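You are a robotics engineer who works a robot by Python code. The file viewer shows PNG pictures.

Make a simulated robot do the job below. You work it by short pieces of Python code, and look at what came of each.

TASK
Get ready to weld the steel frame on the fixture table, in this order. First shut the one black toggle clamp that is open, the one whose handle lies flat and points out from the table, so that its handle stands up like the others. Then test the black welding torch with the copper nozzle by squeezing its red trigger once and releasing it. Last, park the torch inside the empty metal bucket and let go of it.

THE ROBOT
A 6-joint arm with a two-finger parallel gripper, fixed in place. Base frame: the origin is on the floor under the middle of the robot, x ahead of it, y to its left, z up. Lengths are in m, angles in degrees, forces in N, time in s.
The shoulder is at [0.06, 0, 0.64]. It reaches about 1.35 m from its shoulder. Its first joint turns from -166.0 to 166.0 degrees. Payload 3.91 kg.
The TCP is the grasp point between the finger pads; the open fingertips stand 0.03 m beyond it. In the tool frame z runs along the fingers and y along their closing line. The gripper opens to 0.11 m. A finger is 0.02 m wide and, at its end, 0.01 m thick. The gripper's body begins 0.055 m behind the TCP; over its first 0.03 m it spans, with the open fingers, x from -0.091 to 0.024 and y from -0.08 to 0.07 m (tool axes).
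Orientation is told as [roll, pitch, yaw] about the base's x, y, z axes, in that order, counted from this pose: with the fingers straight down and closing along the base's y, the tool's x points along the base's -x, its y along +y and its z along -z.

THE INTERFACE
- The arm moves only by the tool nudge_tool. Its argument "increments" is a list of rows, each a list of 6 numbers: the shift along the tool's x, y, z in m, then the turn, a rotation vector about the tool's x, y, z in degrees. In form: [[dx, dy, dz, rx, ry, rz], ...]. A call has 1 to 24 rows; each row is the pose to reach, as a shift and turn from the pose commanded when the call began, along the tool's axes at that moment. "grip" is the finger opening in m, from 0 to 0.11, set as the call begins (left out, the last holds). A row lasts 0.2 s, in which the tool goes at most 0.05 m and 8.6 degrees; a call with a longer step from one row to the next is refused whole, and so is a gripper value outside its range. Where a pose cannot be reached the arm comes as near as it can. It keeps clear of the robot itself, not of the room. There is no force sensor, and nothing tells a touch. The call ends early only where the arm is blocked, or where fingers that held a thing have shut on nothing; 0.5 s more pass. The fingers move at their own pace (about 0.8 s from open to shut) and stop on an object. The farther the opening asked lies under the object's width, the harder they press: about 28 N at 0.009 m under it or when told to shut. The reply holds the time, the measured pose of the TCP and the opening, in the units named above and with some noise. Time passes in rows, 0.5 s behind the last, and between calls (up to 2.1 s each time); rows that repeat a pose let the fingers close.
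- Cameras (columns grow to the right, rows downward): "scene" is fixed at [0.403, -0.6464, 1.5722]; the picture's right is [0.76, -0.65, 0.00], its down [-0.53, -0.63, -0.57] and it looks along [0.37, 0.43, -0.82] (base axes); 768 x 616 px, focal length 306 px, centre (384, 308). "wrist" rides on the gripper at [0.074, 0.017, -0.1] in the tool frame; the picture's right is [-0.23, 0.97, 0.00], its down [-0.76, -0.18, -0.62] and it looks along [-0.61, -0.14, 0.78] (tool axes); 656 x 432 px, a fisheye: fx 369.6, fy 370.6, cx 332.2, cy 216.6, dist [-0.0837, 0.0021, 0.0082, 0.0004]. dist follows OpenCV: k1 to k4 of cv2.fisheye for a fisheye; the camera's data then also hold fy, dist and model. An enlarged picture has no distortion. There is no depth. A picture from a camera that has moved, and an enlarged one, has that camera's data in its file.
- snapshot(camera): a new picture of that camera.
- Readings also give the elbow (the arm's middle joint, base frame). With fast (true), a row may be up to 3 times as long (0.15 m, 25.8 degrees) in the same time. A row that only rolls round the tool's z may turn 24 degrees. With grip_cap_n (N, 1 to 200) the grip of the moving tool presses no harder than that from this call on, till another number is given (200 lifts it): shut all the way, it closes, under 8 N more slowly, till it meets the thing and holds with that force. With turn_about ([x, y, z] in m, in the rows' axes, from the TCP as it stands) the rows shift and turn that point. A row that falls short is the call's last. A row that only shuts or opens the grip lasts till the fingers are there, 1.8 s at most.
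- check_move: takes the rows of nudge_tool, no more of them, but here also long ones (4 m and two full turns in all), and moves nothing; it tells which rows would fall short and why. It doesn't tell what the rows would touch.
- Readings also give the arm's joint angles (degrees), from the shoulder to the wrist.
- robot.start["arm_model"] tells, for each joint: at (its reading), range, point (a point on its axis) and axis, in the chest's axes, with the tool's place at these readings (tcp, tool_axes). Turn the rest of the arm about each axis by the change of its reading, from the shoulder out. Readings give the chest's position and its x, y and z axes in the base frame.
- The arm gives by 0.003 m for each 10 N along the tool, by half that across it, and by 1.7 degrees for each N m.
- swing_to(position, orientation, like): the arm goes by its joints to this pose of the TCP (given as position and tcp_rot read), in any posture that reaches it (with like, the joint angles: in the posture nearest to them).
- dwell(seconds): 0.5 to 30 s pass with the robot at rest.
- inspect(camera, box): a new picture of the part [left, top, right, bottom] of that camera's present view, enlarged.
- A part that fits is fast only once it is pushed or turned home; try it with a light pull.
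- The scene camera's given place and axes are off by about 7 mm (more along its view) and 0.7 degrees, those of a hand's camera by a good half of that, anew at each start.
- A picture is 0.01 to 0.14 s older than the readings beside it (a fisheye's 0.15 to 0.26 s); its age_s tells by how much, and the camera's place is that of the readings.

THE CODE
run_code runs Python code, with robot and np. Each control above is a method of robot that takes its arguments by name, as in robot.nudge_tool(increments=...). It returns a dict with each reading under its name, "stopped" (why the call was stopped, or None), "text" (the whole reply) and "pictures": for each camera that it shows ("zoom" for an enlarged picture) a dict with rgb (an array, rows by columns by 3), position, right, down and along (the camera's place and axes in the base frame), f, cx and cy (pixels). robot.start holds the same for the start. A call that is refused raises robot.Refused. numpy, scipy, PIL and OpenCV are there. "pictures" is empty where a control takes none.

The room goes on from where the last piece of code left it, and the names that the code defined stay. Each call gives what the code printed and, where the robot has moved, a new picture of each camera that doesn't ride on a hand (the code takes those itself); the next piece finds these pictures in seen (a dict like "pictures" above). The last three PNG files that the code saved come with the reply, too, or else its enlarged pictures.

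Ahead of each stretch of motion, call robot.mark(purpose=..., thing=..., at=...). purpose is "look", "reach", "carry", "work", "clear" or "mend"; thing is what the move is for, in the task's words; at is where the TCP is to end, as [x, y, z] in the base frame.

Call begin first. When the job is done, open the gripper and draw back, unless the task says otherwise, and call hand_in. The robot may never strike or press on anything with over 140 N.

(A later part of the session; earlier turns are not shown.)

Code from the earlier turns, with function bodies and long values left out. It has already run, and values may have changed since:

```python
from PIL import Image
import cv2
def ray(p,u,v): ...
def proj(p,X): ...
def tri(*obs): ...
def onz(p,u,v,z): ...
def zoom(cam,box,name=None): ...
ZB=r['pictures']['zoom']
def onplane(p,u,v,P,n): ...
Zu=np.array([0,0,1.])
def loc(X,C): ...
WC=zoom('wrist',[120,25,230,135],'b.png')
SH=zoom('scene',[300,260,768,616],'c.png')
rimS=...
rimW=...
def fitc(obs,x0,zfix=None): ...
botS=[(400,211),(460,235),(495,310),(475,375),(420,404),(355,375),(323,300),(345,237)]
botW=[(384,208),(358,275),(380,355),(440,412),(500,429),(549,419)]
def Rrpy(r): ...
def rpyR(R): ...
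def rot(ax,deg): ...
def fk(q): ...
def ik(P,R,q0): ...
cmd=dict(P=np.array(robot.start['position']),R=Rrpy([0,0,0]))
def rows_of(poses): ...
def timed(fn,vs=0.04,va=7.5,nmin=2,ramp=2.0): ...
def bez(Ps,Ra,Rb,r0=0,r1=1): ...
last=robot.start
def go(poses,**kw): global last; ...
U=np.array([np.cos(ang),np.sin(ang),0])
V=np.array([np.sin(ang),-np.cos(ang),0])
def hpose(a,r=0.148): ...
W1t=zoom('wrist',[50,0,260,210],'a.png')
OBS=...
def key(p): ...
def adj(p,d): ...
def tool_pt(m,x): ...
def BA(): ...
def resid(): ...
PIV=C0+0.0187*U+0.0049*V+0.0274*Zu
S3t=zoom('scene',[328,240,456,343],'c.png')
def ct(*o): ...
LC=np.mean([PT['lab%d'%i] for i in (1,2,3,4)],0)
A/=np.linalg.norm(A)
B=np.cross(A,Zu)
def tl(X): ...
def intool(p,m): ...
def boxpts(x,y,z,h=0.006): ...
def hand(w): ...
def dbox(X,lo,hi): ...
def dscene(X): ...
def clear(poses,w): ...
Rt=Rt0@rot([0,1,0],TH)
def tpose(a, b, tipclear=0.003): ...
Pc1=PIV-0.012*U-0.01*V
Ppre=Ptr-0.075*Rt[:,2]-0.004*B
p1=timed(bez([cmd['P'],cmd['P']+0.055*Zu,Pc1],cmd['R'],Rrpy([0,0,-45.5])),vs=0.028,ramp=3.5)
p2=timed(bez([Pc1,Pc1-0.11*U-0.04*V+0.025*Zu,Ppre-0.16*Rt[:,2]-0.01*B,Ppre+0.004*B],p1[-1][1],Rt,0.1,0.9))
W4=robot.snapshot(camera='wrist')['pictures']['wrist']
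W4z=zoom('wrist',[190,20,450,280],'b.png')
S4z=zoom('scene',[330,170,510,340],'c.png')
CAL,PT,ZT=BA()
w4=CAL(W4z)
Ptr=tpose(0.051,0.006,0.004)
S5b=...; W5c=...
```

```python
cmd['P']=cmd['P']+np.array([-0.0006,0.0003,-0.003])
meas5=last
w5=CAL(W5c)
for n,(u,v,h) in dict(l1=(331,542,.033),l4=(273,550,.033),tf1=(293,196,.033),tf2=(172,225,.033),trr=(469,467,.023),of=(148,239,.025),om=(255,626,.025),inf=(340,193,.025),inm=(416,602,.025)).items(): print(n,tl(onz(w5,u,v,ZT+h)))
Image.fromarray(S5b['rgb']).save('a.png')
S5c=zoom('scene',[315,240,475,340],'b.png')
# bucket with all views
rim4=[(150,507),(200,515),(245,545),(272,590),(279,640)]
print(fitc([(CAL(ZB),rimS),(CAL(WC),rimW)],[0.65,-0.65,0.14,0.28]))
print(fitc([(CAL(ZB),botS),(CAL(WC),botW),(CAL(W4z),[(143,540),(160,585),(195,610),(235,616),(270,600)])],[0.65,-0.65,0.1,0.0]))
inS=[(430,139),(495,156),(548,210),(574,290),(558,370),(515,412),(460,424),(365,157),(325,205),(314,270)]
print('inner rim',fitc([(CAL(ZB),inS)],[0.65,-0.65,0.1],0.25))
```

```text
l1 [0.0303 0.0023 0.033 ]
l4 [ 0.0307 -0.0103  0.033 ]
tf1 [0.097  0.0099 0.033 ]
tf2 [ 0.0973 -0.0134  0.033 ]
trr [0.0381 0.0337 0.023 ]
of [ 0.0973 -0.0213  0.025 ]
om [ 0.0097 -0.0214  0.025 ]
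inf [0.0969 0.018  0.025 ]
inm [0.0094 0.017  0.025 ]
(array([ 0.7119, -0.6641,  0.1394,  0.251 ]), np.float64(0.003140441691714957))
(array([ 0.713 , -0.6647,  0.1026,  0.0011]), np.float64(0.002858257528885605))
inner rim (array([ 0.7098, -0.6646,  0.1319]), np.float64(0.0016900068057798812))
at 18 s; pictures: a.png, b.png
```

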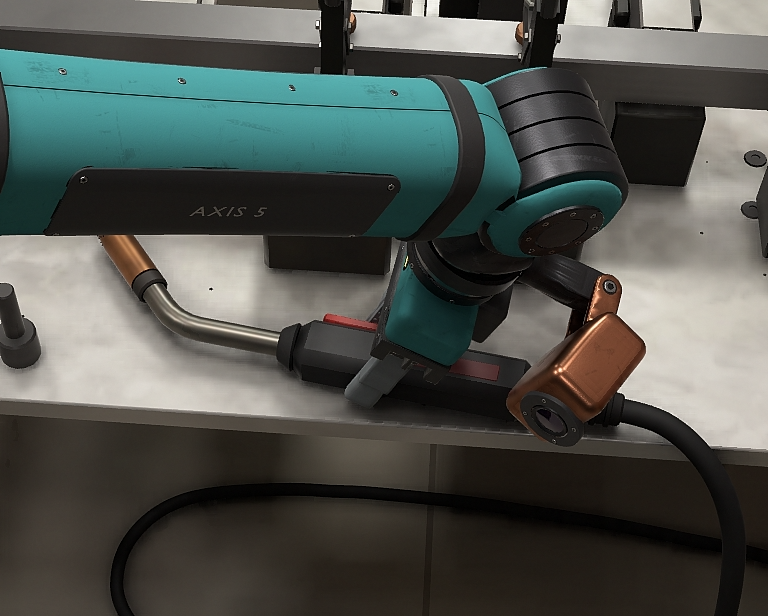

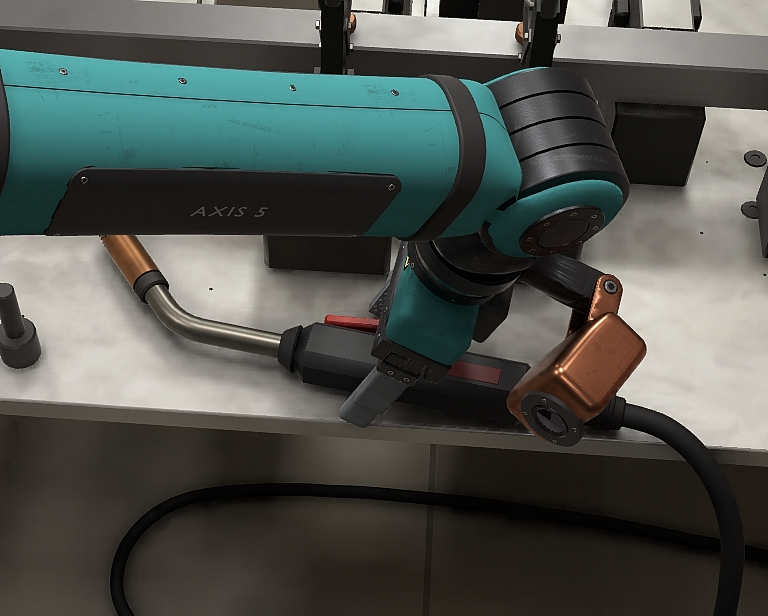

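```python
Pgr=tpose(0.014,-0.002,0.0028)
robot.mark(purpose='reach',thing='black welding torch, by its grip behind the trigger',at=list(map(float,Pgr)))
go(timed(bez([cmd['P'],(cmd['P']+Pgr)/2+0.005*Zu+0.003*B,Pgr],Rt,Rt),vs=0.022))
go([(Pgr,Rt)],grip=0.0)
meas6=last
print(tl(np.array(last['position'])))
W6=robot.snapshot(camera='wrist')['pictures']['wrist'];Image.fromarray(W6['rgb']).save('a.png')
W6z=zoom('wrist',[180,0,480,300],'b.png')
S6=zoom('scene',[315,240,475,340],'c.png')
```

```text
rows 4 stopped None t 19.4 pos [0.8273, -0.2631, 0.7866] err [-0.0008  0.0007  0.0003] rot [0.1, 22.3, -53.8] rerr [0.2968 0.1023 0.0226] w 0.0793 q [21.8, 30.5, 0.0, 79.6, 11.7, 88.7, 29.8]
rows 1 stopped None t 20.2 pos [0.8274, -0.2631, 0.7868] err [-0.0007  0.0007  0.0005] rot [0.0, 22.1, -53.9] rerr [ 0.0808  0.0589 -0.0397] w 0.0381 q [21.8, 30.5, 0.0, 79.7, 11.6, 88.5, 29.8]
[ 0.0084 -0.0021  0.0349]
at 20 s; pictures: scene, a.png, b.png, c.png
```

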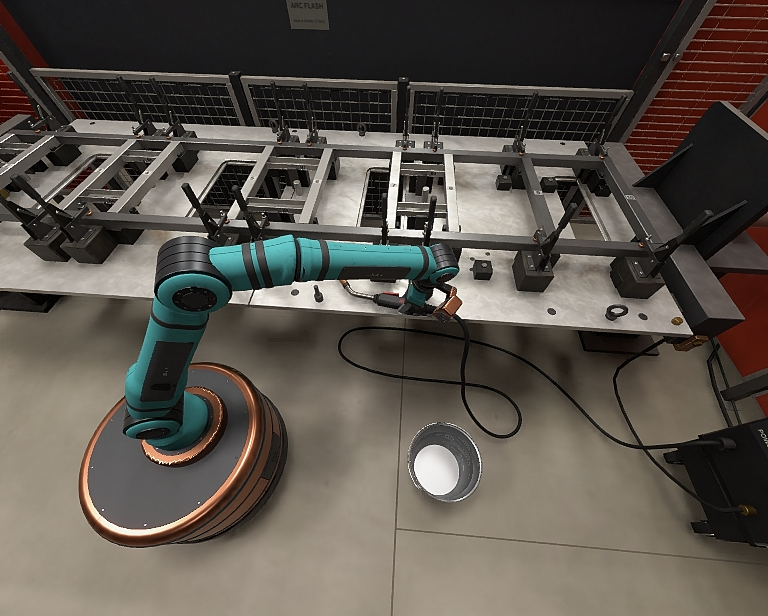

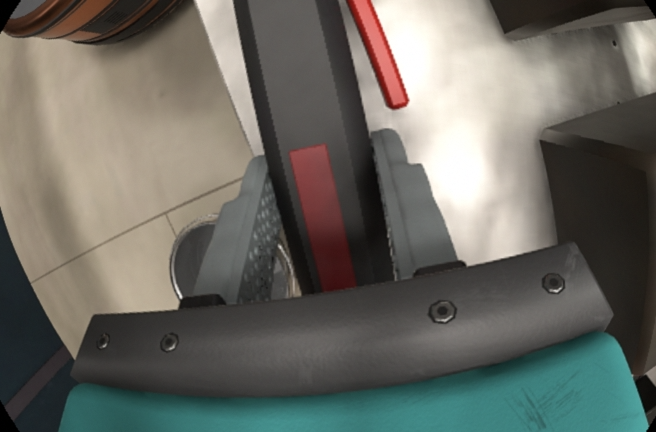

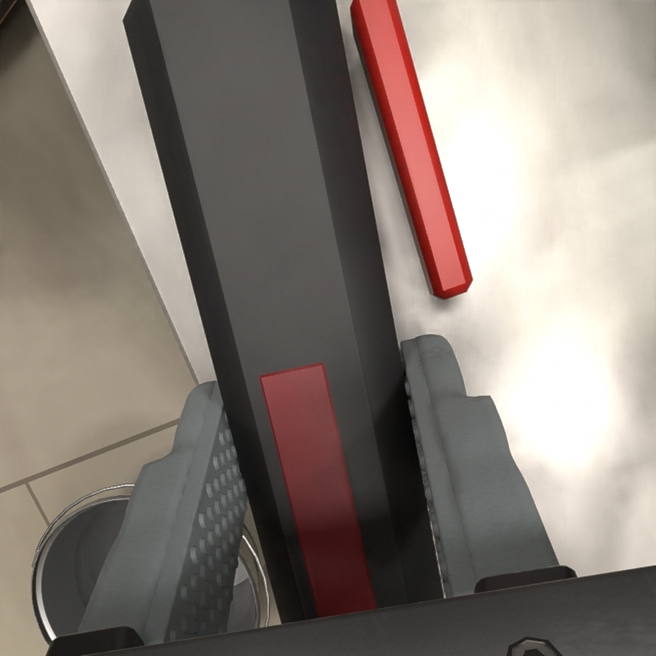

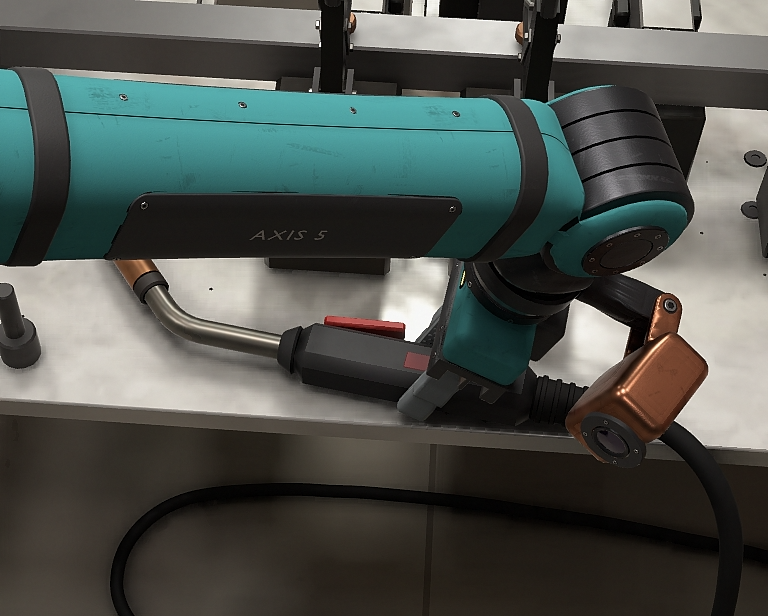

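```python
BC=np.array([0.7115,-0.6645,0]);RB,RT_,HB,ZBOT=0.102,0.132,0.252,0.008
def dbucket(X):
    r=np.linalg.norm(X[:,:2]-BC[:2],axis=1);q=np.stack([r,X[:,2]],1)
    def seg(a,b):
        a=np.array(a);b=np.array(b);t=np.clip((q-a)@(b-a)/((b-a)@(b-a)),0,1);return np.linalg.norm(q-a-t[:,None]*(b-a),axis=1)
    return np.minimum(np.minimum(seg((0,ZBOT),(RB,ZBOT)),seg((RB,ZBOT),(RT_,HB))),seg((RT_,HB),(0.14,HB)))
sk=[(0.260,0.069,.011),(0.218,0.026,.013),(0.187,0.001,.009),(0.117,-.002,.009),(0.10,-.002,.021),(-.047,-.002,.021),(-.058,-.002,.016),(-.116,-.002,.013)]
TS=[];TRr=[]
for a,b in zip(sk,sk[1:]):
    for s in np.linspace(0,1,12):
        x=np.array(a)*(1-s)+np.array(b)*s;X=LC+A*x[0]+B*x[1];X[2]=ZT+0.017;TS.append(X);TRr.append(x[2])
P6=np.array(meas6['position']);TS=(np.array(TS)-P6)@Rt;TRr=np.array(TRr)
def final(az,roll,TS=TS,gap=0.004):
    h=np.array([np.cos(np.radians(az)),np.sin(np.radians(az)),0])   # toward the cable end
    tip=BC-h*(RB-0.011-gap-0.003)+Zu*(ZBOT+0.011+gap)
    rim=BC+h*RT_+Zu*HB
    d=rim-tip;L=np.linalg.norm(d);el=np.arctan2(d[2],d@h)+np.arcsin((0.019+gap)/L)
    e1=h*np.cos(el)+Zu*np.sin(el);e3=-h*np.sin(el)+Zu*np.cos(el);E=np.stack([e1,np.cross(e3,e1),e3],1)
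    j=np.argmin(np.abs(np.linalg.norm(TS-TS[0],axis=1)-L));t1=TS[j]-TS[0];t1/=np.linalg.norm(t1)
    t3=np.cross(t1,[0,1,0]);t3/=np.linalg.norm(t3)
    if t3[2]>0:t3=-t3
    Tm=np.stack([t1,np.cross(t3,t1),t3],1)
    R=rot(e1,roll)@E@Tm.T
    return tip-R@TS[0],R,np.degrees(el),j
for az in (-50,-30,-10):
  for roll in (-30,-15,0,15):
    P,R,el,j=final(az,roll);H=hand(0.07)
    print(az,roll,P,rpyR(R).round(),'Bz',R[2,1].round(2),round(el),j,'torch',(dbucket(P+TS@R.T)-TRr).min().round(4),{k:float(dbucket(P+X@R.T).min().round(3)) for k,X in H.items()},ik(P,R,[43,60,0,100,0,30,0])[0].round())
print(tl(onz(CAL(S6),20,360,ZT)))
for uv in [(272,175),(270,235),(290,300),(335,322),(362,290),(320,245),(270,236),(160,225),(65,180),(120,143),(272,163),(400,220),(520,328)]: print(uv,onz(CAL(SH),*uv,0.008))
```

```text
-50 -30 [ 0.7511 -0.7147  0.2393] [-32. -25. -50.] Bz -0.48 51 59 torch 0.002 {'fing': 0.028, 'body': 0.012, 'motor': 0.035, 'cam': 0.014, 'copper': 0.083, 'wrist': 0.066} [ 39.  69.   0.  74. -67.  40.  73.]
-50 -15 [ 0.7474 -0.7191  0.2385] [-22. -26. -43.] Bz -0.33 51 59 torch 0.002 {'fing': 0.026, 'body': 0.034, 'motor': 0.051, 'cam': 0.036, 'copper': 0.093, 'wrist': 0.092} [ 42.  66.   0.  79. -69.  24.  69.]
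-50 0 [ 0.7449 -0.7239  0.2369] [-11. -28. -36.] Bz -0.17 51 59 torch 0.002 {'fing': 0.016, 'body': 0.057, 'motor': 0.066, 'cam': 0.048, 'copper': 0.094, 'wrist': 0.11} [ 45.  65.   0.  81. -58.   9.  50.]
-50 15 [ 0.7436 -0.7289  0.2344] [ -1. -30. -30.] Bz -0.02 51 59 torch 0.002 {'fing': 0.007, 'body': 0.029, 'motor': 0.057, 'cam': 0.038, 'copper': 0.079, 'wrist': 0.096} [ 49.  66.   0.  81.  64.   9. -80.]
-30 -30 [ 0.7659 -0.6982  0.2393] [-32. -25. -30.] Bz -0.48 51 59 torch 0.002 {'fing': 0.028, 'body': 0.012, 'motor': 0.035, 'cam': 0.014, 'copper': 0.083, 'wrist': 0.066} [ 39.  67.   0.  81. -85.  28.  75.]
-30 -15 [ 0.7639 -0.7035  0.2385] [-22. -26. -23.] Bz -0.33 51 59 torch 0.002 {'fing': 0.026, 'body': 0.034, 'motor': 0.051, 'cam': 0.036, 'copper': 0.093, 'wrist': 0.092} [ 42.  65.   0.  82. -84.  13.  67.]
-30 0 [ 0.7632 -0.7089  0.2369] [-11. -28. -16.] Bz -0.17 51 59 torch 0.002 {'fing': 0.016, 'body': 0.057, 'motor': 0.066, 'cam': 0.048, 'copper': 0.094, 'wrist': 0.11} [ 46.  65.   0.  81.  39.   5. -64.]
-30 15 [ 0.7637 -0.714   0.2344] [ -1. -30. -10.] Bz -0.02 51 59 torch 0.002 {'fing': 0.007, 'body': 0.029, 'motor': 0.057, 'cam': 0.038, 'copper': 0.079, 'wrist': 0.096} [ 49.  67.   0.  78.  61.  21. -94.]
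-10 -30 [ 0.7741 -0.6775  0.2393] [-32. -25. -10.] Bz -0.48 51 59 torch 0.002 {'fing': 0.028, 'body': 0.012, 'motor': 0.035, 'cam': 0.014, 'copper': 0.083, 'wrist': 0.066} [  40.   65.    0.   86. -115.   18.   89.]
-10 -15 [ 0.7741 -0.6832  0.2385] [-22. -26.  -3.] Bz -0.33 51 59 torch 0.002 {'fing': 0.026, 'body': 0.034, 'motor': 0.051, 'cam': 0.036, 'copper': 0.093, 'wrist': 0.092} [  43.   64.    0.   85. -154.    3.  118.]
-10 0 [ 0.7753 -0.6885  0.2369] [-11. -28.   4.] Bz -0.17 51 59 torch 0.002 {'fing': 0.016, 'body': 0.057, 'motor': 0.066, 'cam': 0.048, 'copper': 0.094, 'wrist': 0.11} [  47.   65.    0.   81.   63.   15. -106.]
-10 15 [ 0.7775 -0.6932  0.2344] [ -1. -30.  10.] Bz -0.02 51 59 torch 0.002 {'fing': 0.007, 'body': 0.029, 'motor': 0.057, 'cam': 0.038, 'copper': 0.079, 'wrist': 0.096} [  49.   68.    0.   74.   54.   32. -105.]
[ 0.2915 -0.0443  0.    ]
(272, 175) [ 1.2846 -0.3405  0.008 ]
(270, 235) [ 1.1146 -0.4799  0.008 ]
(290, 300) [ 1.0063 -0.6535  0.008 ]
(335, 322) [ 1.0587 -0.7796  0.008 ]
(362, 290) [ 1.1962 -0.7762  0.008 ]
(320, 245) [ 1.2114 -0.6054  0.008 ]
(270, 236) [ 1.112  -0.4821  0.008 ]
(160, 225) [ 0.8659 -0.2247  0.008 ]
(65, 180) [0.7244 0.1085 0.008 ]
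(120, 143) [0.9629 0.1008 0.008 ]
(272, 163) [ 1.3206 -0.3091  0.008 ]
(400, 220) [ 1.4807 -0.723   0.008 ]
(520, 328) [ 1.4579 -1.1399  0.008 ]
at 20 s; pictures: none, as the robot has not moved
```

```python
Pf,Rf,el,j=final(0,8)
print(Pf,rpyR(Rf),ik(Pf,Rf,[47,65,0,80,55,30,-100]))
robot.mark(purpose='carry',thing='black welding torch into the empty metal bucket',at=list(map(float,Pf)))
Pl=cmd['P']+0.085*Zu-0.02*B
go(timed(bez([cmd['P'],cmd['P']+0.055*Zu,Pl],Rt,Rt),vs=0.028,ramp=2.5))
meas7=last
W7z=zoom('wrist',[180,0,480,300],'b.png')
S7=zoom('scene',[300,220,560,520],'c.png')
```

```text
[ 0.78   -0.6795  0.2356] [ -5.853  -29.0046  17.2272] (array([  48.072 ,   67.1541,    0.    ,   76.4716,   54.8004,   28.9543,
       -111.0062]), np.float64(1.3887876485917038e-10))
rows 6 stopped None t 21.8 pos [0.8111, -0.275, 0.8731] err [-0.0008  0.0006  0.0018] rot [-0.2, 22.4, -53.9] rerr [0.214  0.3854 0.0359] w 0.0381 q [23.0, 27.6, 0.0, 75.3, 11.2, 96.2, 30.2]
at 22 s; pictures: scene, b.png, c.png
```

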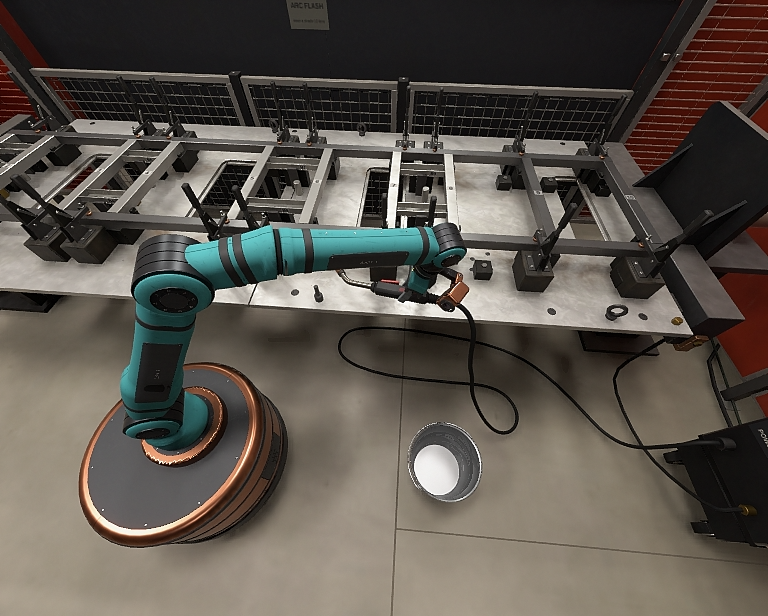

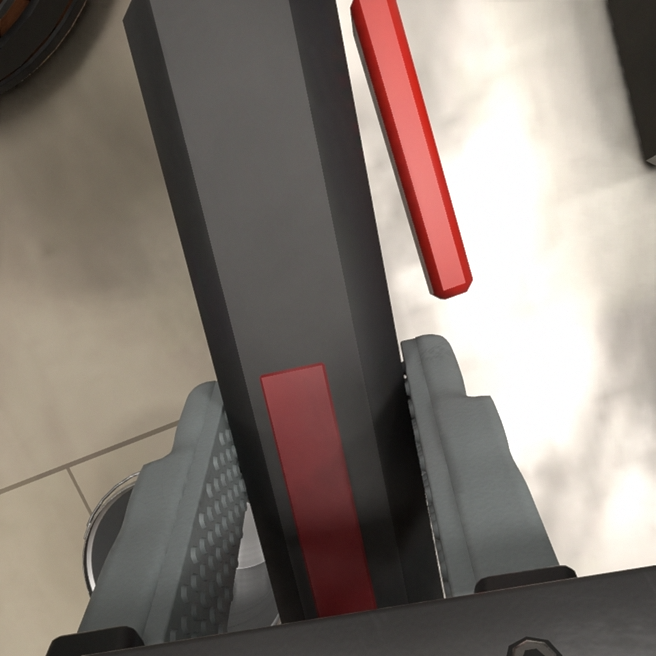

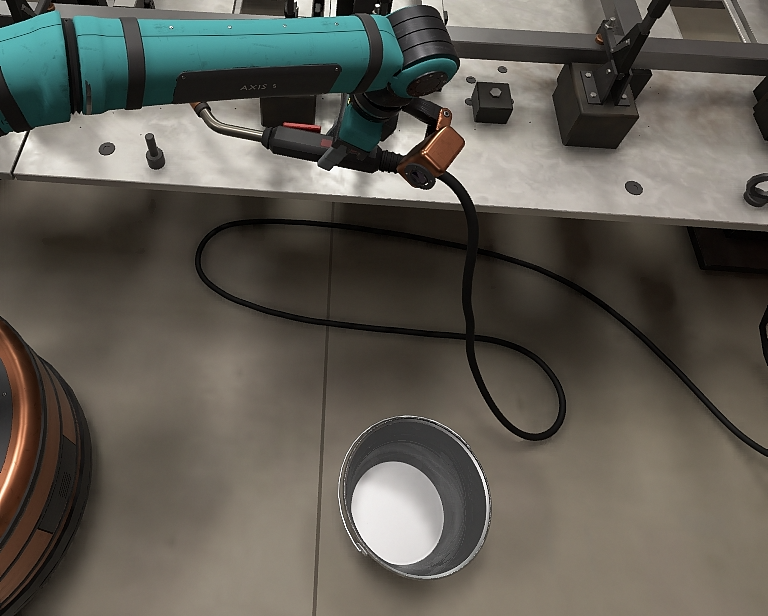

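```python
Pin=Pf+np.array([0.055,0,0.285])
p3=timed(bez([cmd['P'],cmd['P']+np.array([-0.06,-0.16,0.03]),Pin+np.array([0.0,0.03,0.25]),Pin],Rt,Rf,0.06,0.95),vs=0.036,va=6,ramp=3)
q=last['joint angles'];H=hand(0.04)
for P,R in p3:
    q,e=ik(P,R,q);X=P+TS@R.T
    print(P,'tip',X[0],'rear',X[-1],'torch',round(min(dscene(X).values()),3),'hand',round(min(min(dscene(P+Y@R.T).values()) for Y in H.values()),3),'bk',dbucket(X).min().round(3),q.round())
print(len(p3),robot.check_move(increments=rows_of(p3))['text'])
```

```text
[ 0.81   -0.281   0.8722] tip [ 0.719  -0.0359  0.8543] rear [ 0.8835 -0.3814  0.8543] torch 0.098 hand 0.082 bk 0.632 [23. 28.  0. 75. 11. 96. 30.]
[ 0.8048 -0.2973  0.8743] tip [ 0.7138 -0.0521  0.8564] rear [ 0.8782 -0.3977  0.8564] torch 0.1 hand 0.091 bk 0.629 [24. 29.  0. 74. 11. 97. 29.]
[ 0.7984 -0.3229  0.8755] tip [ 0.6971 -0.0825  0.8504] rear [ 0.877  -0.42    0.8619] torch 0.098 hand 0.092 bk 0.629 [26. 28.  0. 74.  9. 96. 24.]
[ 0.7935 -0.3531  0.8738] tip [ 0.6759 -0.122   0.836 ] rear [ 0.8798 -0.4442  0.8674] torch 0.084 hand 0.094 bk 0.629 [28. 28.  0. 74.  8. 93. 18.]
[ 0.7908 -0.3837  0.8688] tip [ 0.6585 -0.1633  0.8177] rear [ 0.884 -0.468  0.87 ] torch 0.067 hand 0.098 bk 0.617 [29. 28.  0. 74.  6. 90. 12.]
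[ 0.7902 -0.4143  0.8606] tip [ 0.6448 -0.2062  0.7958] rear [ 0.8893 -0.4912  0.8695] torch 0.07 hand 0.103 bk 0.595 [31. 29.  0. 74.  6. 87.  5.]
[ 0.7912 -0.4447  0.8493] tip [ 0.6346 -0.2501  0.7703] rear [ 0.8952 -0.5135  0.8659] torch 0.094 hand 0.11 bk 0.562 [33. 30.  0. 73.  5. 83. -1.]
[ 0.7937 -0.4746  0.8348] tip [ 0.6277 -0.2946  0.7415] rear [ 0.9014 -0.5347  0.8593] torch 0.129 hand 0.118 bk 0.526 [34. 31.  0. 73.  5. 79. -7.]
[ 0.7974 -0.5036  0.8173] tip [ 0.6239 -0.3392  0.7097] rear [ 0.9076 -0.5546  0.8496] torch 0.15 hand 0.127 bk 0.489 [ 36.  32.   0.  73.   6.  75. -14.]
[ 0.8018 -0.5309  0.7973] tip [ 0.6231 -0.3827  0.6756] rear [ 0.9135 -0.5726  0.837 ] torch 0.15 hand 0.139 bk 0.449 [ 37.  33.   0.  73.   7.  71. -20.]
[ 0.8066 -0.5563  0.775 ] tip [ 0.6248 -0.4246  0.6398] rear [ 0.9186 -0.5887  0.8218] torch 0.149 hand 0.149 bk 0.405 [ 38.  35.   0.  73.   8.  67. -27.]
[ 0.8116 -0.5796  0.7506] tip [ 0.6286 -0.4646  0.6024] rear [ 0.9229 -0.6028  0.8041] torch 0.148 hand 0.15 bk 0.359 [ 40.  36.   0.  73.  10.  63. -33.]
[ 0.8166 -0.6008  0.7242] tip [ 0.6342 -0.5024  0.5638] rear [ 0.9262 -0.6148  0.784 ] torch 0.148 hand 0.155 bk 0.314 [ 41.  38.   0.  73.  13.  59. -40.]
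[ 0.8213 -0.6197  0.6962] tip [ 0.6413 -0.5377  0.5242] rear [ 0.9283 -0.6247  0.7618] torch 0.15 hand 0.164 bk 0.272 [ 42.  40.   0.  73.  16.  55. -48.]
[ 0.8255 -0.6362  0.6666] tip [ 0.6495 -0.5704  0.4839] rear [ 0.9291 -0.6325  0.7375] torch 0.155 hand 0.162 bk 0.233 [ 43.  42.   0.  73.  19.  52. -55.]
[ 0.8291 -0.6502  0.6356] tip [ 0.6585 -0.6001  0.4431] rear [ 0.9286 -0.6382  0.7114] torch 0.159 hand 0.164 bk 0.197 [ 44.  44.   0.  74.  23.  49. -63.]
[ 0.8319 -0.6617  0.6036] tip [ 0.6681 -0.6267  0.402 ] rear [ 0.9267 -0.6418  0.6837] torch 0.167 hand 0.169 bk 0.168 [ 44.  46.   0.  74.  27.  46. -71.]
[ 0.8338 -0.6707  0.5707] tip [ 0.6779 -0.6501  0.3611] rear [ 0.9233 -0.6432  0.6546] torch 0.179 hand 0.176 bk 0.145 [ 45.  48.   0.  74.  32.  43. -80.]
[ 0.8347 -0.6763  0.5429] tip [ 0.6823 -0.6613  0.3303] rear [ 0.9219 -0.6459  0.6282] torch 0.192 hand 0.183 bk 0.129 [ 46.  50.   0.  74.  35.  42. -85.]
[ 0.8349 -0.6788  0.5262] tip [ 0.6825 -0.6638  0.3135] rear [ 0.9221 -0.6484  0.6114] torch 0.202 hand 0.19 bk 0.12 [ 46.  51.   0.  74.  36.  41. -86.]
[ 0.835  -0.6795  0.5206] tip [ 0.6825 -0.6645  0.308 ] rear [ 0.9221 -0.6491  0.6059] torch 0.206 hand 0.192 bk 0.117 [ 46.  51.   0.  74.  36.  41. -86.]
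21 every row is in reach
at 22 s; pictures: scene
```

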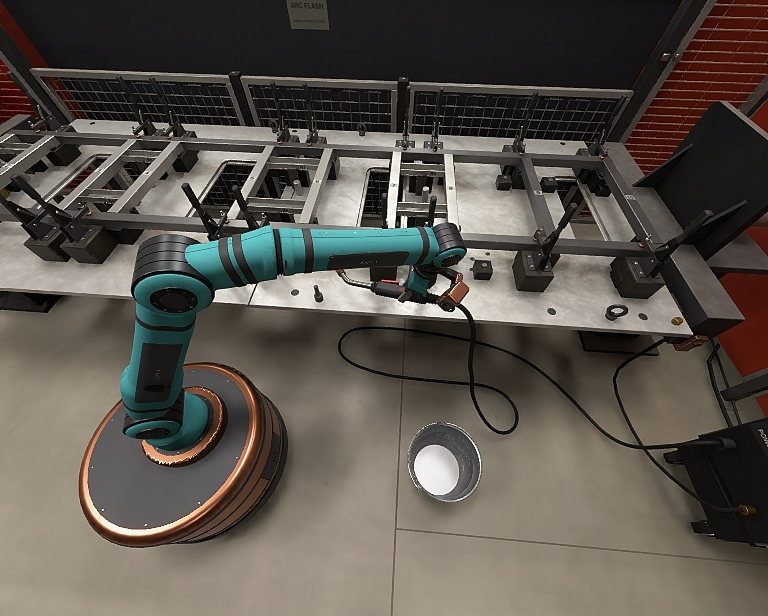

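```python
go(p3)
meas8=last
W8=robot.snapshot(camera='wrist')['pictures']['wrist'];Image.fromarray(W8['rgb']).save('a.png')
W8z=zoom('wrist',[180,0,480,300],'b.png')
S8=zoom('scene',[380,370,590,540])
def overlay(p,X,name,extra=None):
    im=p['rgb'].copy()
    for u,v in proj(CAL(p),X): cv2.circle(im,(int(round(u)),int(round(v))),1,(0,255,0),-1)
    Image.fromarray(im).save(name)
t=np.linspace(0,2*np.pi,48)
RIM=np.vstack([BC+np.stack([r_*np.cos(t),r_*np.sin(t),0*t+h_],1) for r_,h_ in ((RT_,HB),(RB,ZBOT))])
overlay(S8,np.vstack([np.array(last['position'])+TS@Rrpy(last['tcp_rot']).T,RIM]),'c.png')
```

```text
rows 21 stopped None t 27.8 pos [0.8347, -0.6784, 0.5216] err [-0.0003  0.0011  0.001 ] rot [-5.8, -28.9, 17.1] rerr [ 0.0134  0.1136 -0.1016] w 0.0381 q [45.6, 50.1, 0.0, 75.1, 35.7, 40.6, -85.9]
at 28 s; pictures: scene, a.png, b.png, c.png
```

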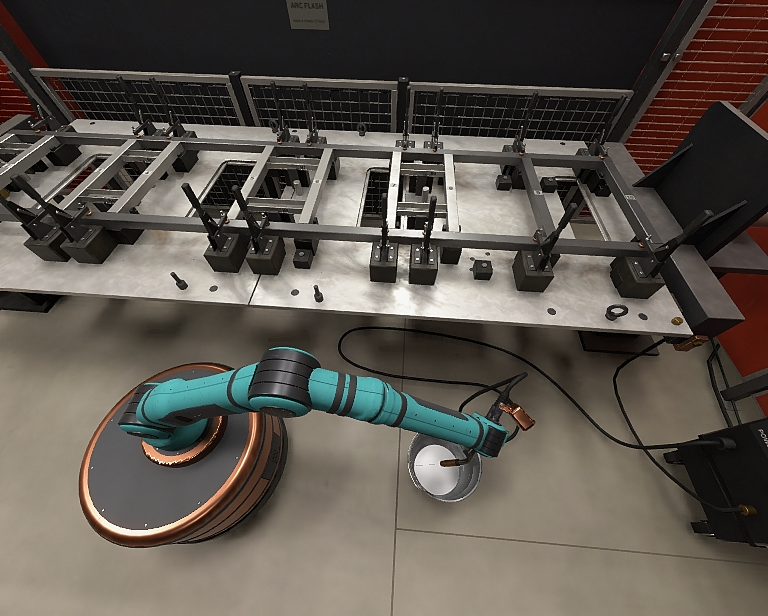

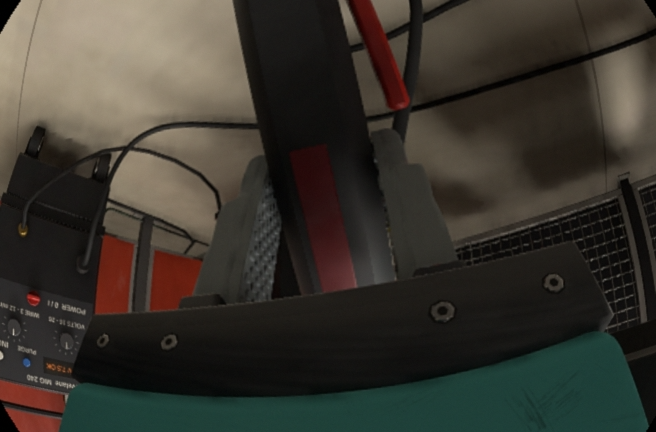

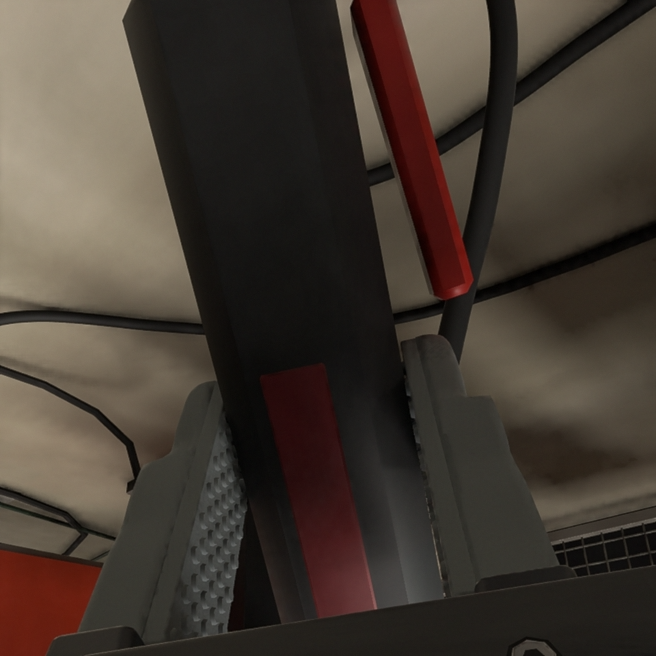

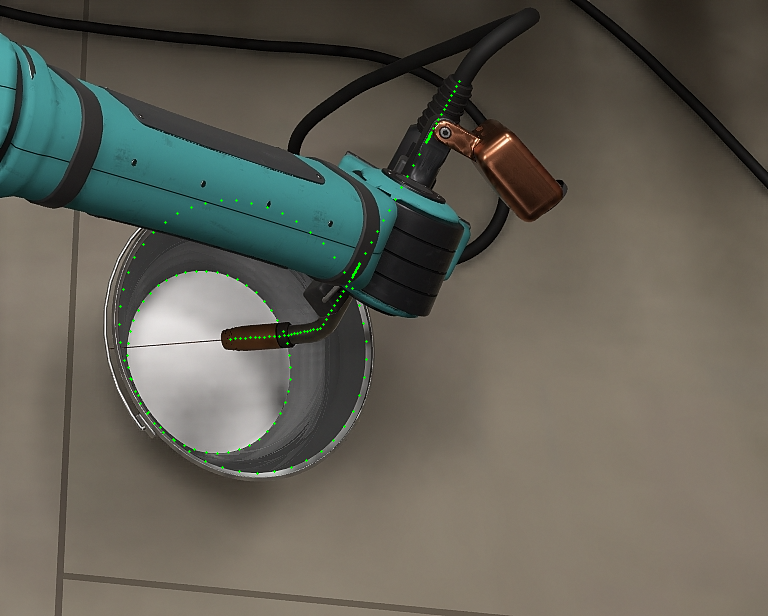

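```python
S8w=zoom('scene',[400,425,500,505],'a.png')
wd=TS[0]-TS[11];wd/=np.linalg.norm(wd)
R8=Rrpy(last['tcp_rot']);P8=np.array(last['position'])
for L in (0.1,0.12,0.14,0.16): print(L,proj(CAL(S8),P8+R8@(TS[0]+wd*L)),P8+R8@(TS[0]+wd*L)-BC)
print(R8@wd)
```

```text
0.1 [[146.6229 344.3032]] [-0.0886  0.0549  0.2488]
0.12 [[130.7357 345.3544]] [-0.1004  0.0656  0.2367]
0.14 [[115.117  346.3879]] [-0.1122  0.0764  0.2247]
0.16 [[ 99.7601 347.4041]] [-0.124   0.0871  0.2126]
[-0.5899  0.5355 -0.6044]
at 28 s; pictures: a.png
```

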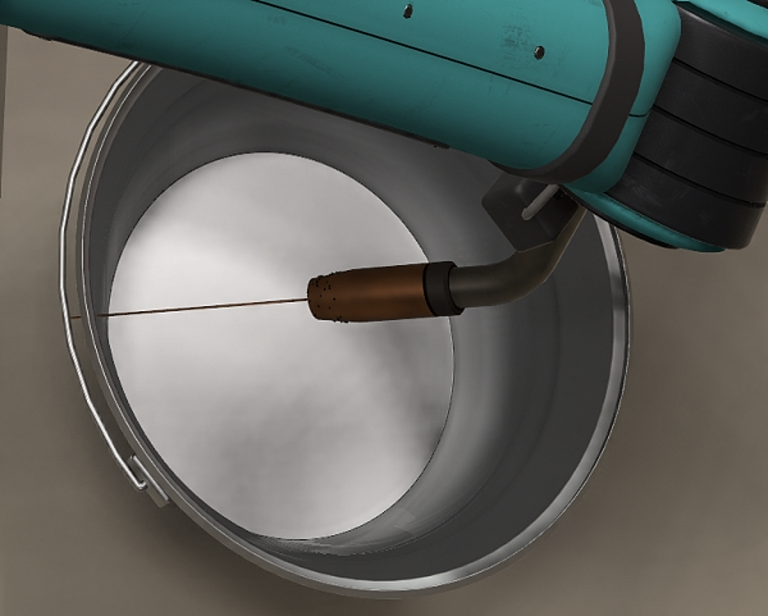

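```python
p4=timed(bez([cmd['P'],Pf+np.array([0.02,0,0.12]),Pf],Rf,Rf),vs=0.03,ramp=4)
for P,R in p4: print(P,(dbucket(P+TS@R.T)-TRr).min().round(4))
go(p4)
meas9=last
W9z=zoom('wrist',[180,0,480,300],'b.png')
W9=robot.snapshot(camera='wrist')['pictures']['wrist'];overlay(W9,RIM,'a.png')
S9=zoom('scene',[380,370,590,540])
overlay(S9,np.vstack([np.array(last['position'])+TS@Rrpy(last['tcp_rot']).T,RIM]),'c.png')
```

```text
[ 0.8342 -0.6795  0.517 ] 0.1039
[ 0.8319 -0.6795  0.5063] 0.0973
[ 0.8282 -0.6795  0.4885] 0.0882
[ 0.823  -0.6795  0.4636] 0.0793
[ 0.8172 -0.6795  0.4352] 0.07
[ 0.8115 -0.6795  0.4067] 0.0609
[ 0.8059 -0.6795  0.3782] 0.0519
[ 0.8004 -0.6795  0.3497] 0.0429
[ 0.7951 -0.6795  0.3212] 0.0341
[ 0.7898 -0.6795  0.2926] 0.0255
[ 0.7854 -0.6795  0.2677] 0.0172
[ 0.7823 -0.6795  0.2499] 0.0087
[ 0.7805 -0.6795  0.2392] 0.0041
[ 0.78   -0.6795  0.2356] 0.002
rows 14 stopped None t 31.2 pos [0.7785, -0.6784, 0.2376] err [-0.0015  0.0011  0.002 ] rot [-5.9, -29.2, 17.3] rerr [ 0.0188 -0.1988  0.0499] w 0.0381 q [48.1, 66.2, 0.0, 77.5, 55.8, 28.8, -112.2]
at 31 s; pictures: scene, b.png, a.png, c.png
```

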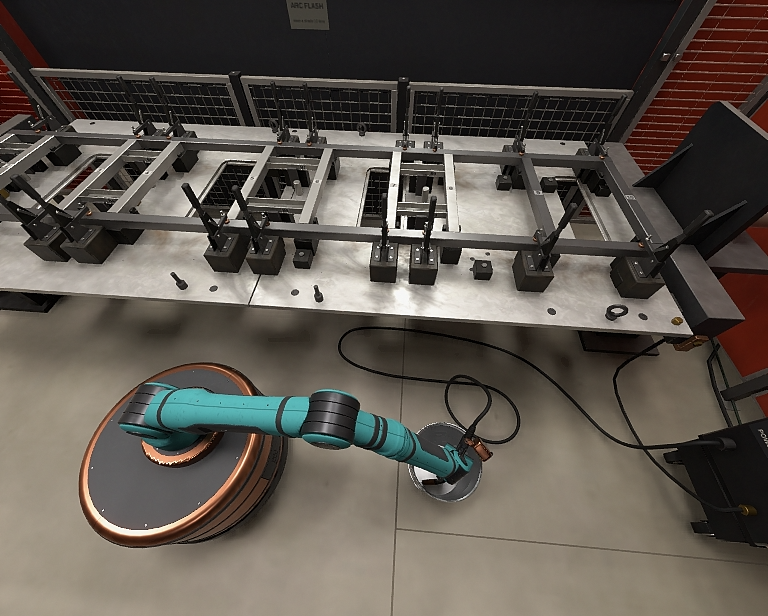

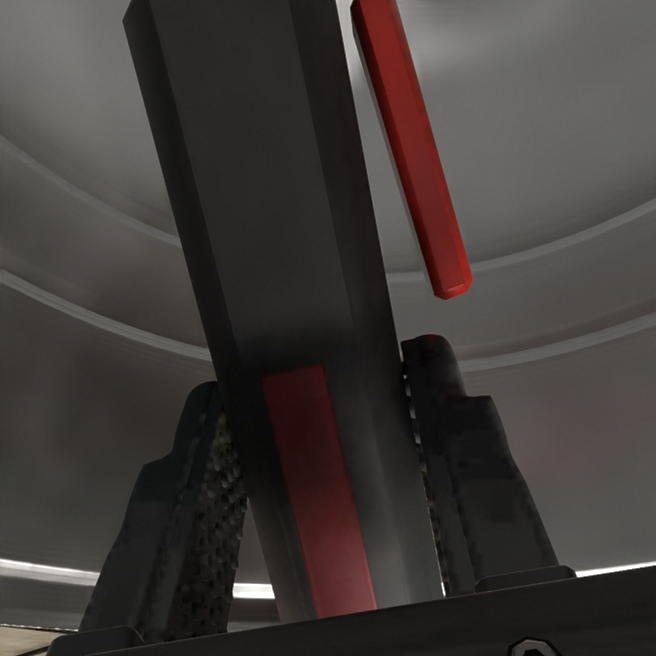

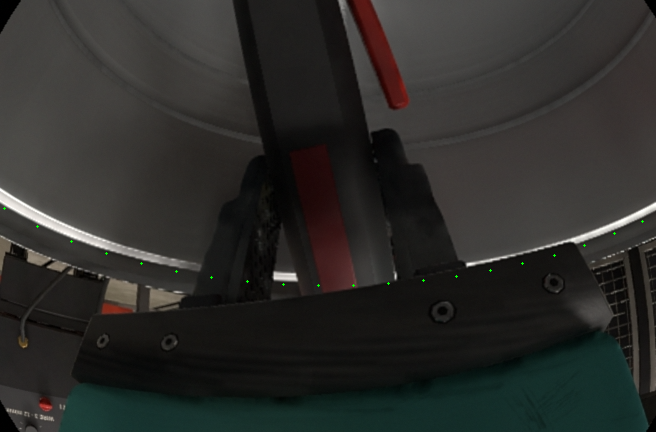

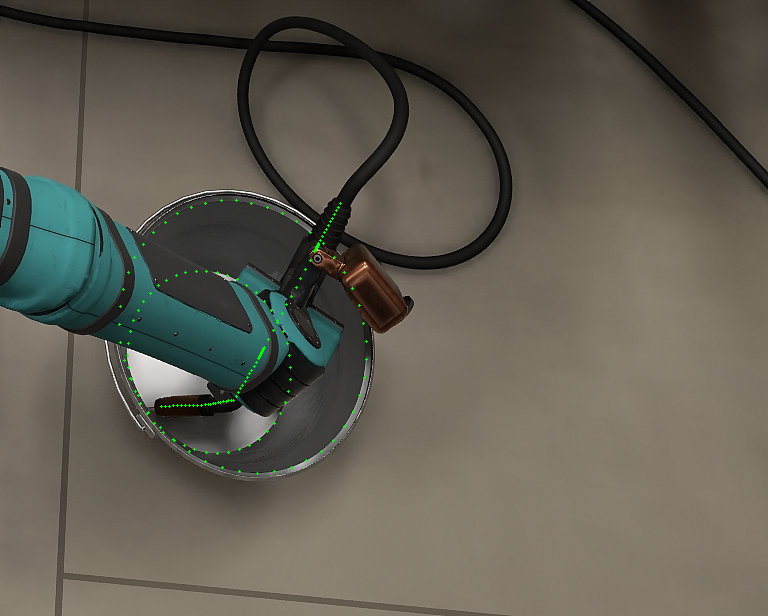

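```python
Pout=Pf+np.array([-0.07,-0.005,0.24])
robot.mark(purpose='clear',thing='black welding torch parked in the metal bucket',at=list(map(float,Pout)))
go([(Pf,Rf)],grip=0.068)
W10=robot.snapshot(camera='wrist')['pictures']['wrist'];overlay(W10,RIM,'a.png')
S10=zoom('scene',[380,370,590,540],'c.png')
```

```text
rows 1 stopped None t 32.0 pos [0.7783, -0.6783, 0.2378] err [-0.0017  0.0012  0.0022] rot [-5.7, -29.1, 17.2] rerr [ 0.156  -0.0515  0.047 ] w 0.068 q [48.1, 66.2, 0.0, 77.4, 55.6, 28.9, -112.0]
at 33 s; pictures: scene, a.png, c.png
```

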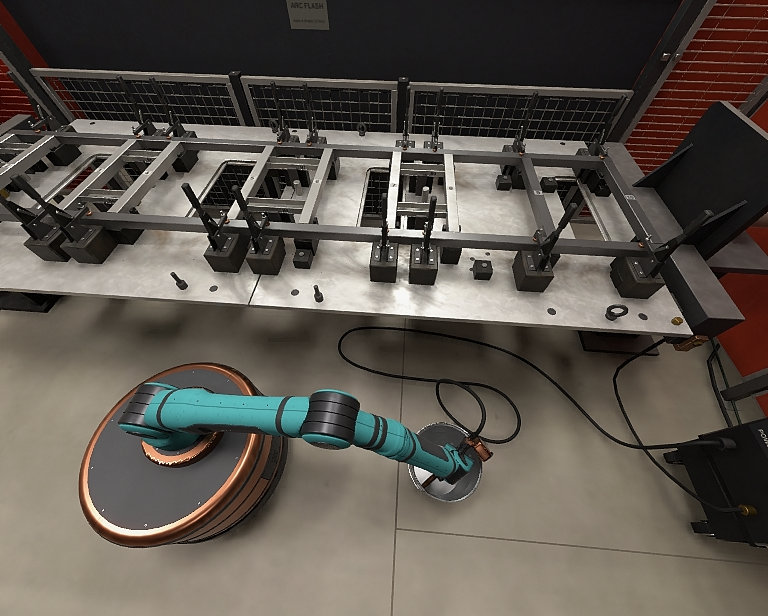

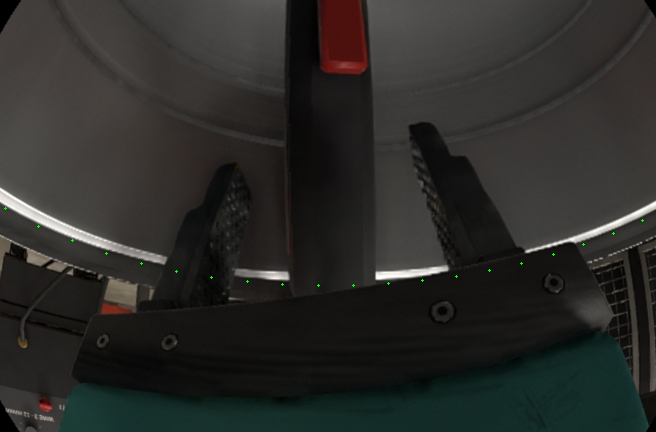

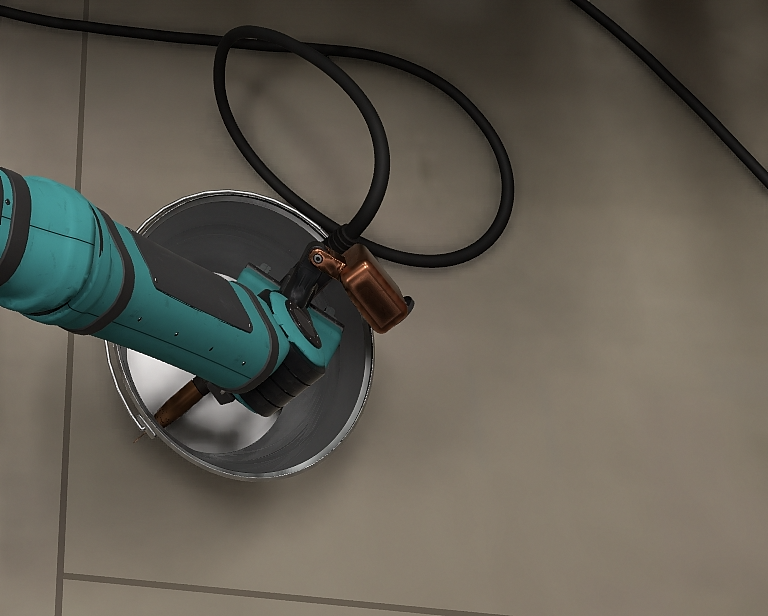

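```python
p5=timed(bez([Pf,Pf-0.1*Rf[:,2],Pout],Rf,Rf),vs=0.04,ramp=2.5)
H=hand(0.068)
cl=[min(dbucket(P+X@R.T).min() for X in H.values()) for P,R in p5];print(np.round(cl,3))
if min(cl)>0.008:
    go(p5)
S11=zoom('scene',[380,370,590,540],'a.png')
S11c=zoom('scene',[340,180,480,300],'b.png')
W11=robot.snapshot(camera='wrist')['pictures']['wrist'];Image.fromarray(W11['rgb']).save('c.png')
```

```text
[0.016 0.026 0.047 0.077 0.11  0.144 0.178 0.2   0.207]
rows 9 stopped None t 35.4 pos [0.7092, -0.6838, 0.4768] err [-0.0008  0.0007  0.0012] rot [-5.7, -29.1, 17.2] rerr [ 0.156  -0.0515  0.047 ] w 0.068 q [51.7, 46.4, 0.0, 88.7, 44.8, 36.2, -102.4]
at 35 s; pictures: scene, a.png, b.png, c.png
```

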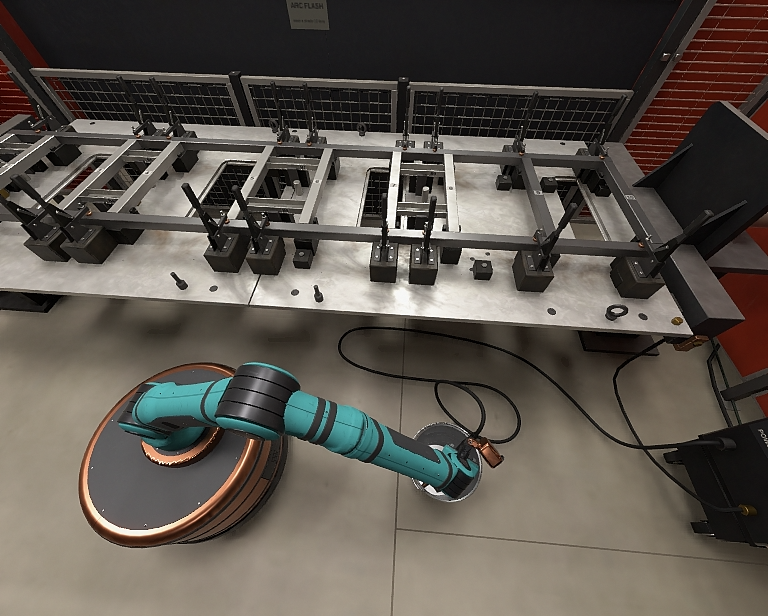

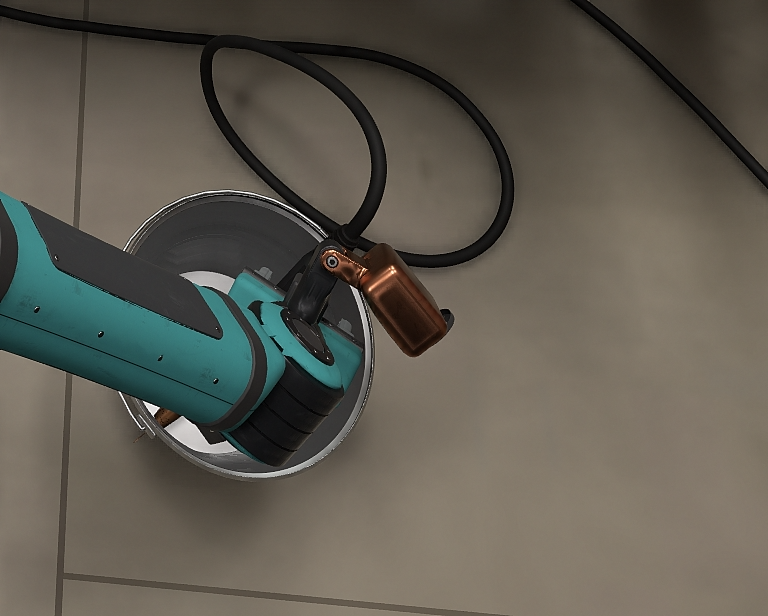

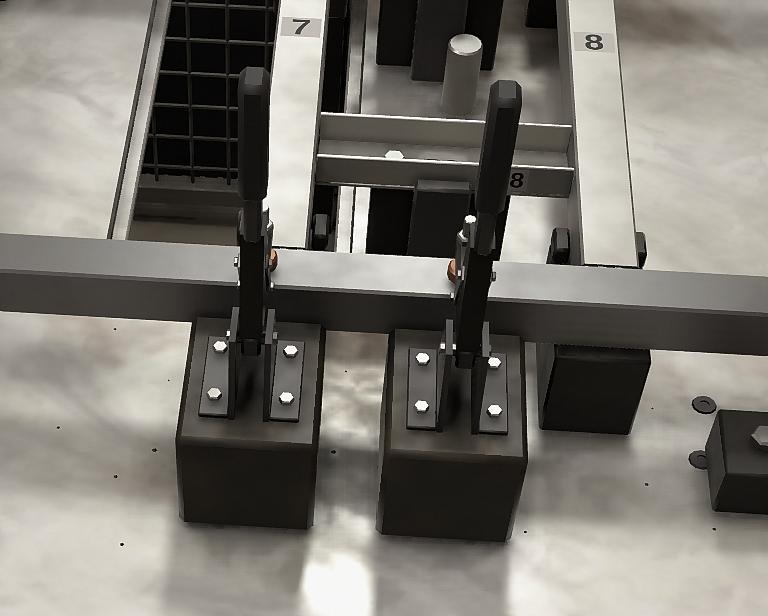

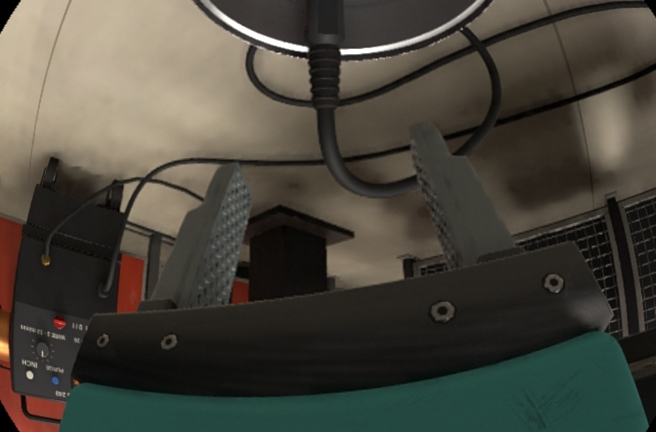

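Request:
hand_in()

```text
Handed in.
```

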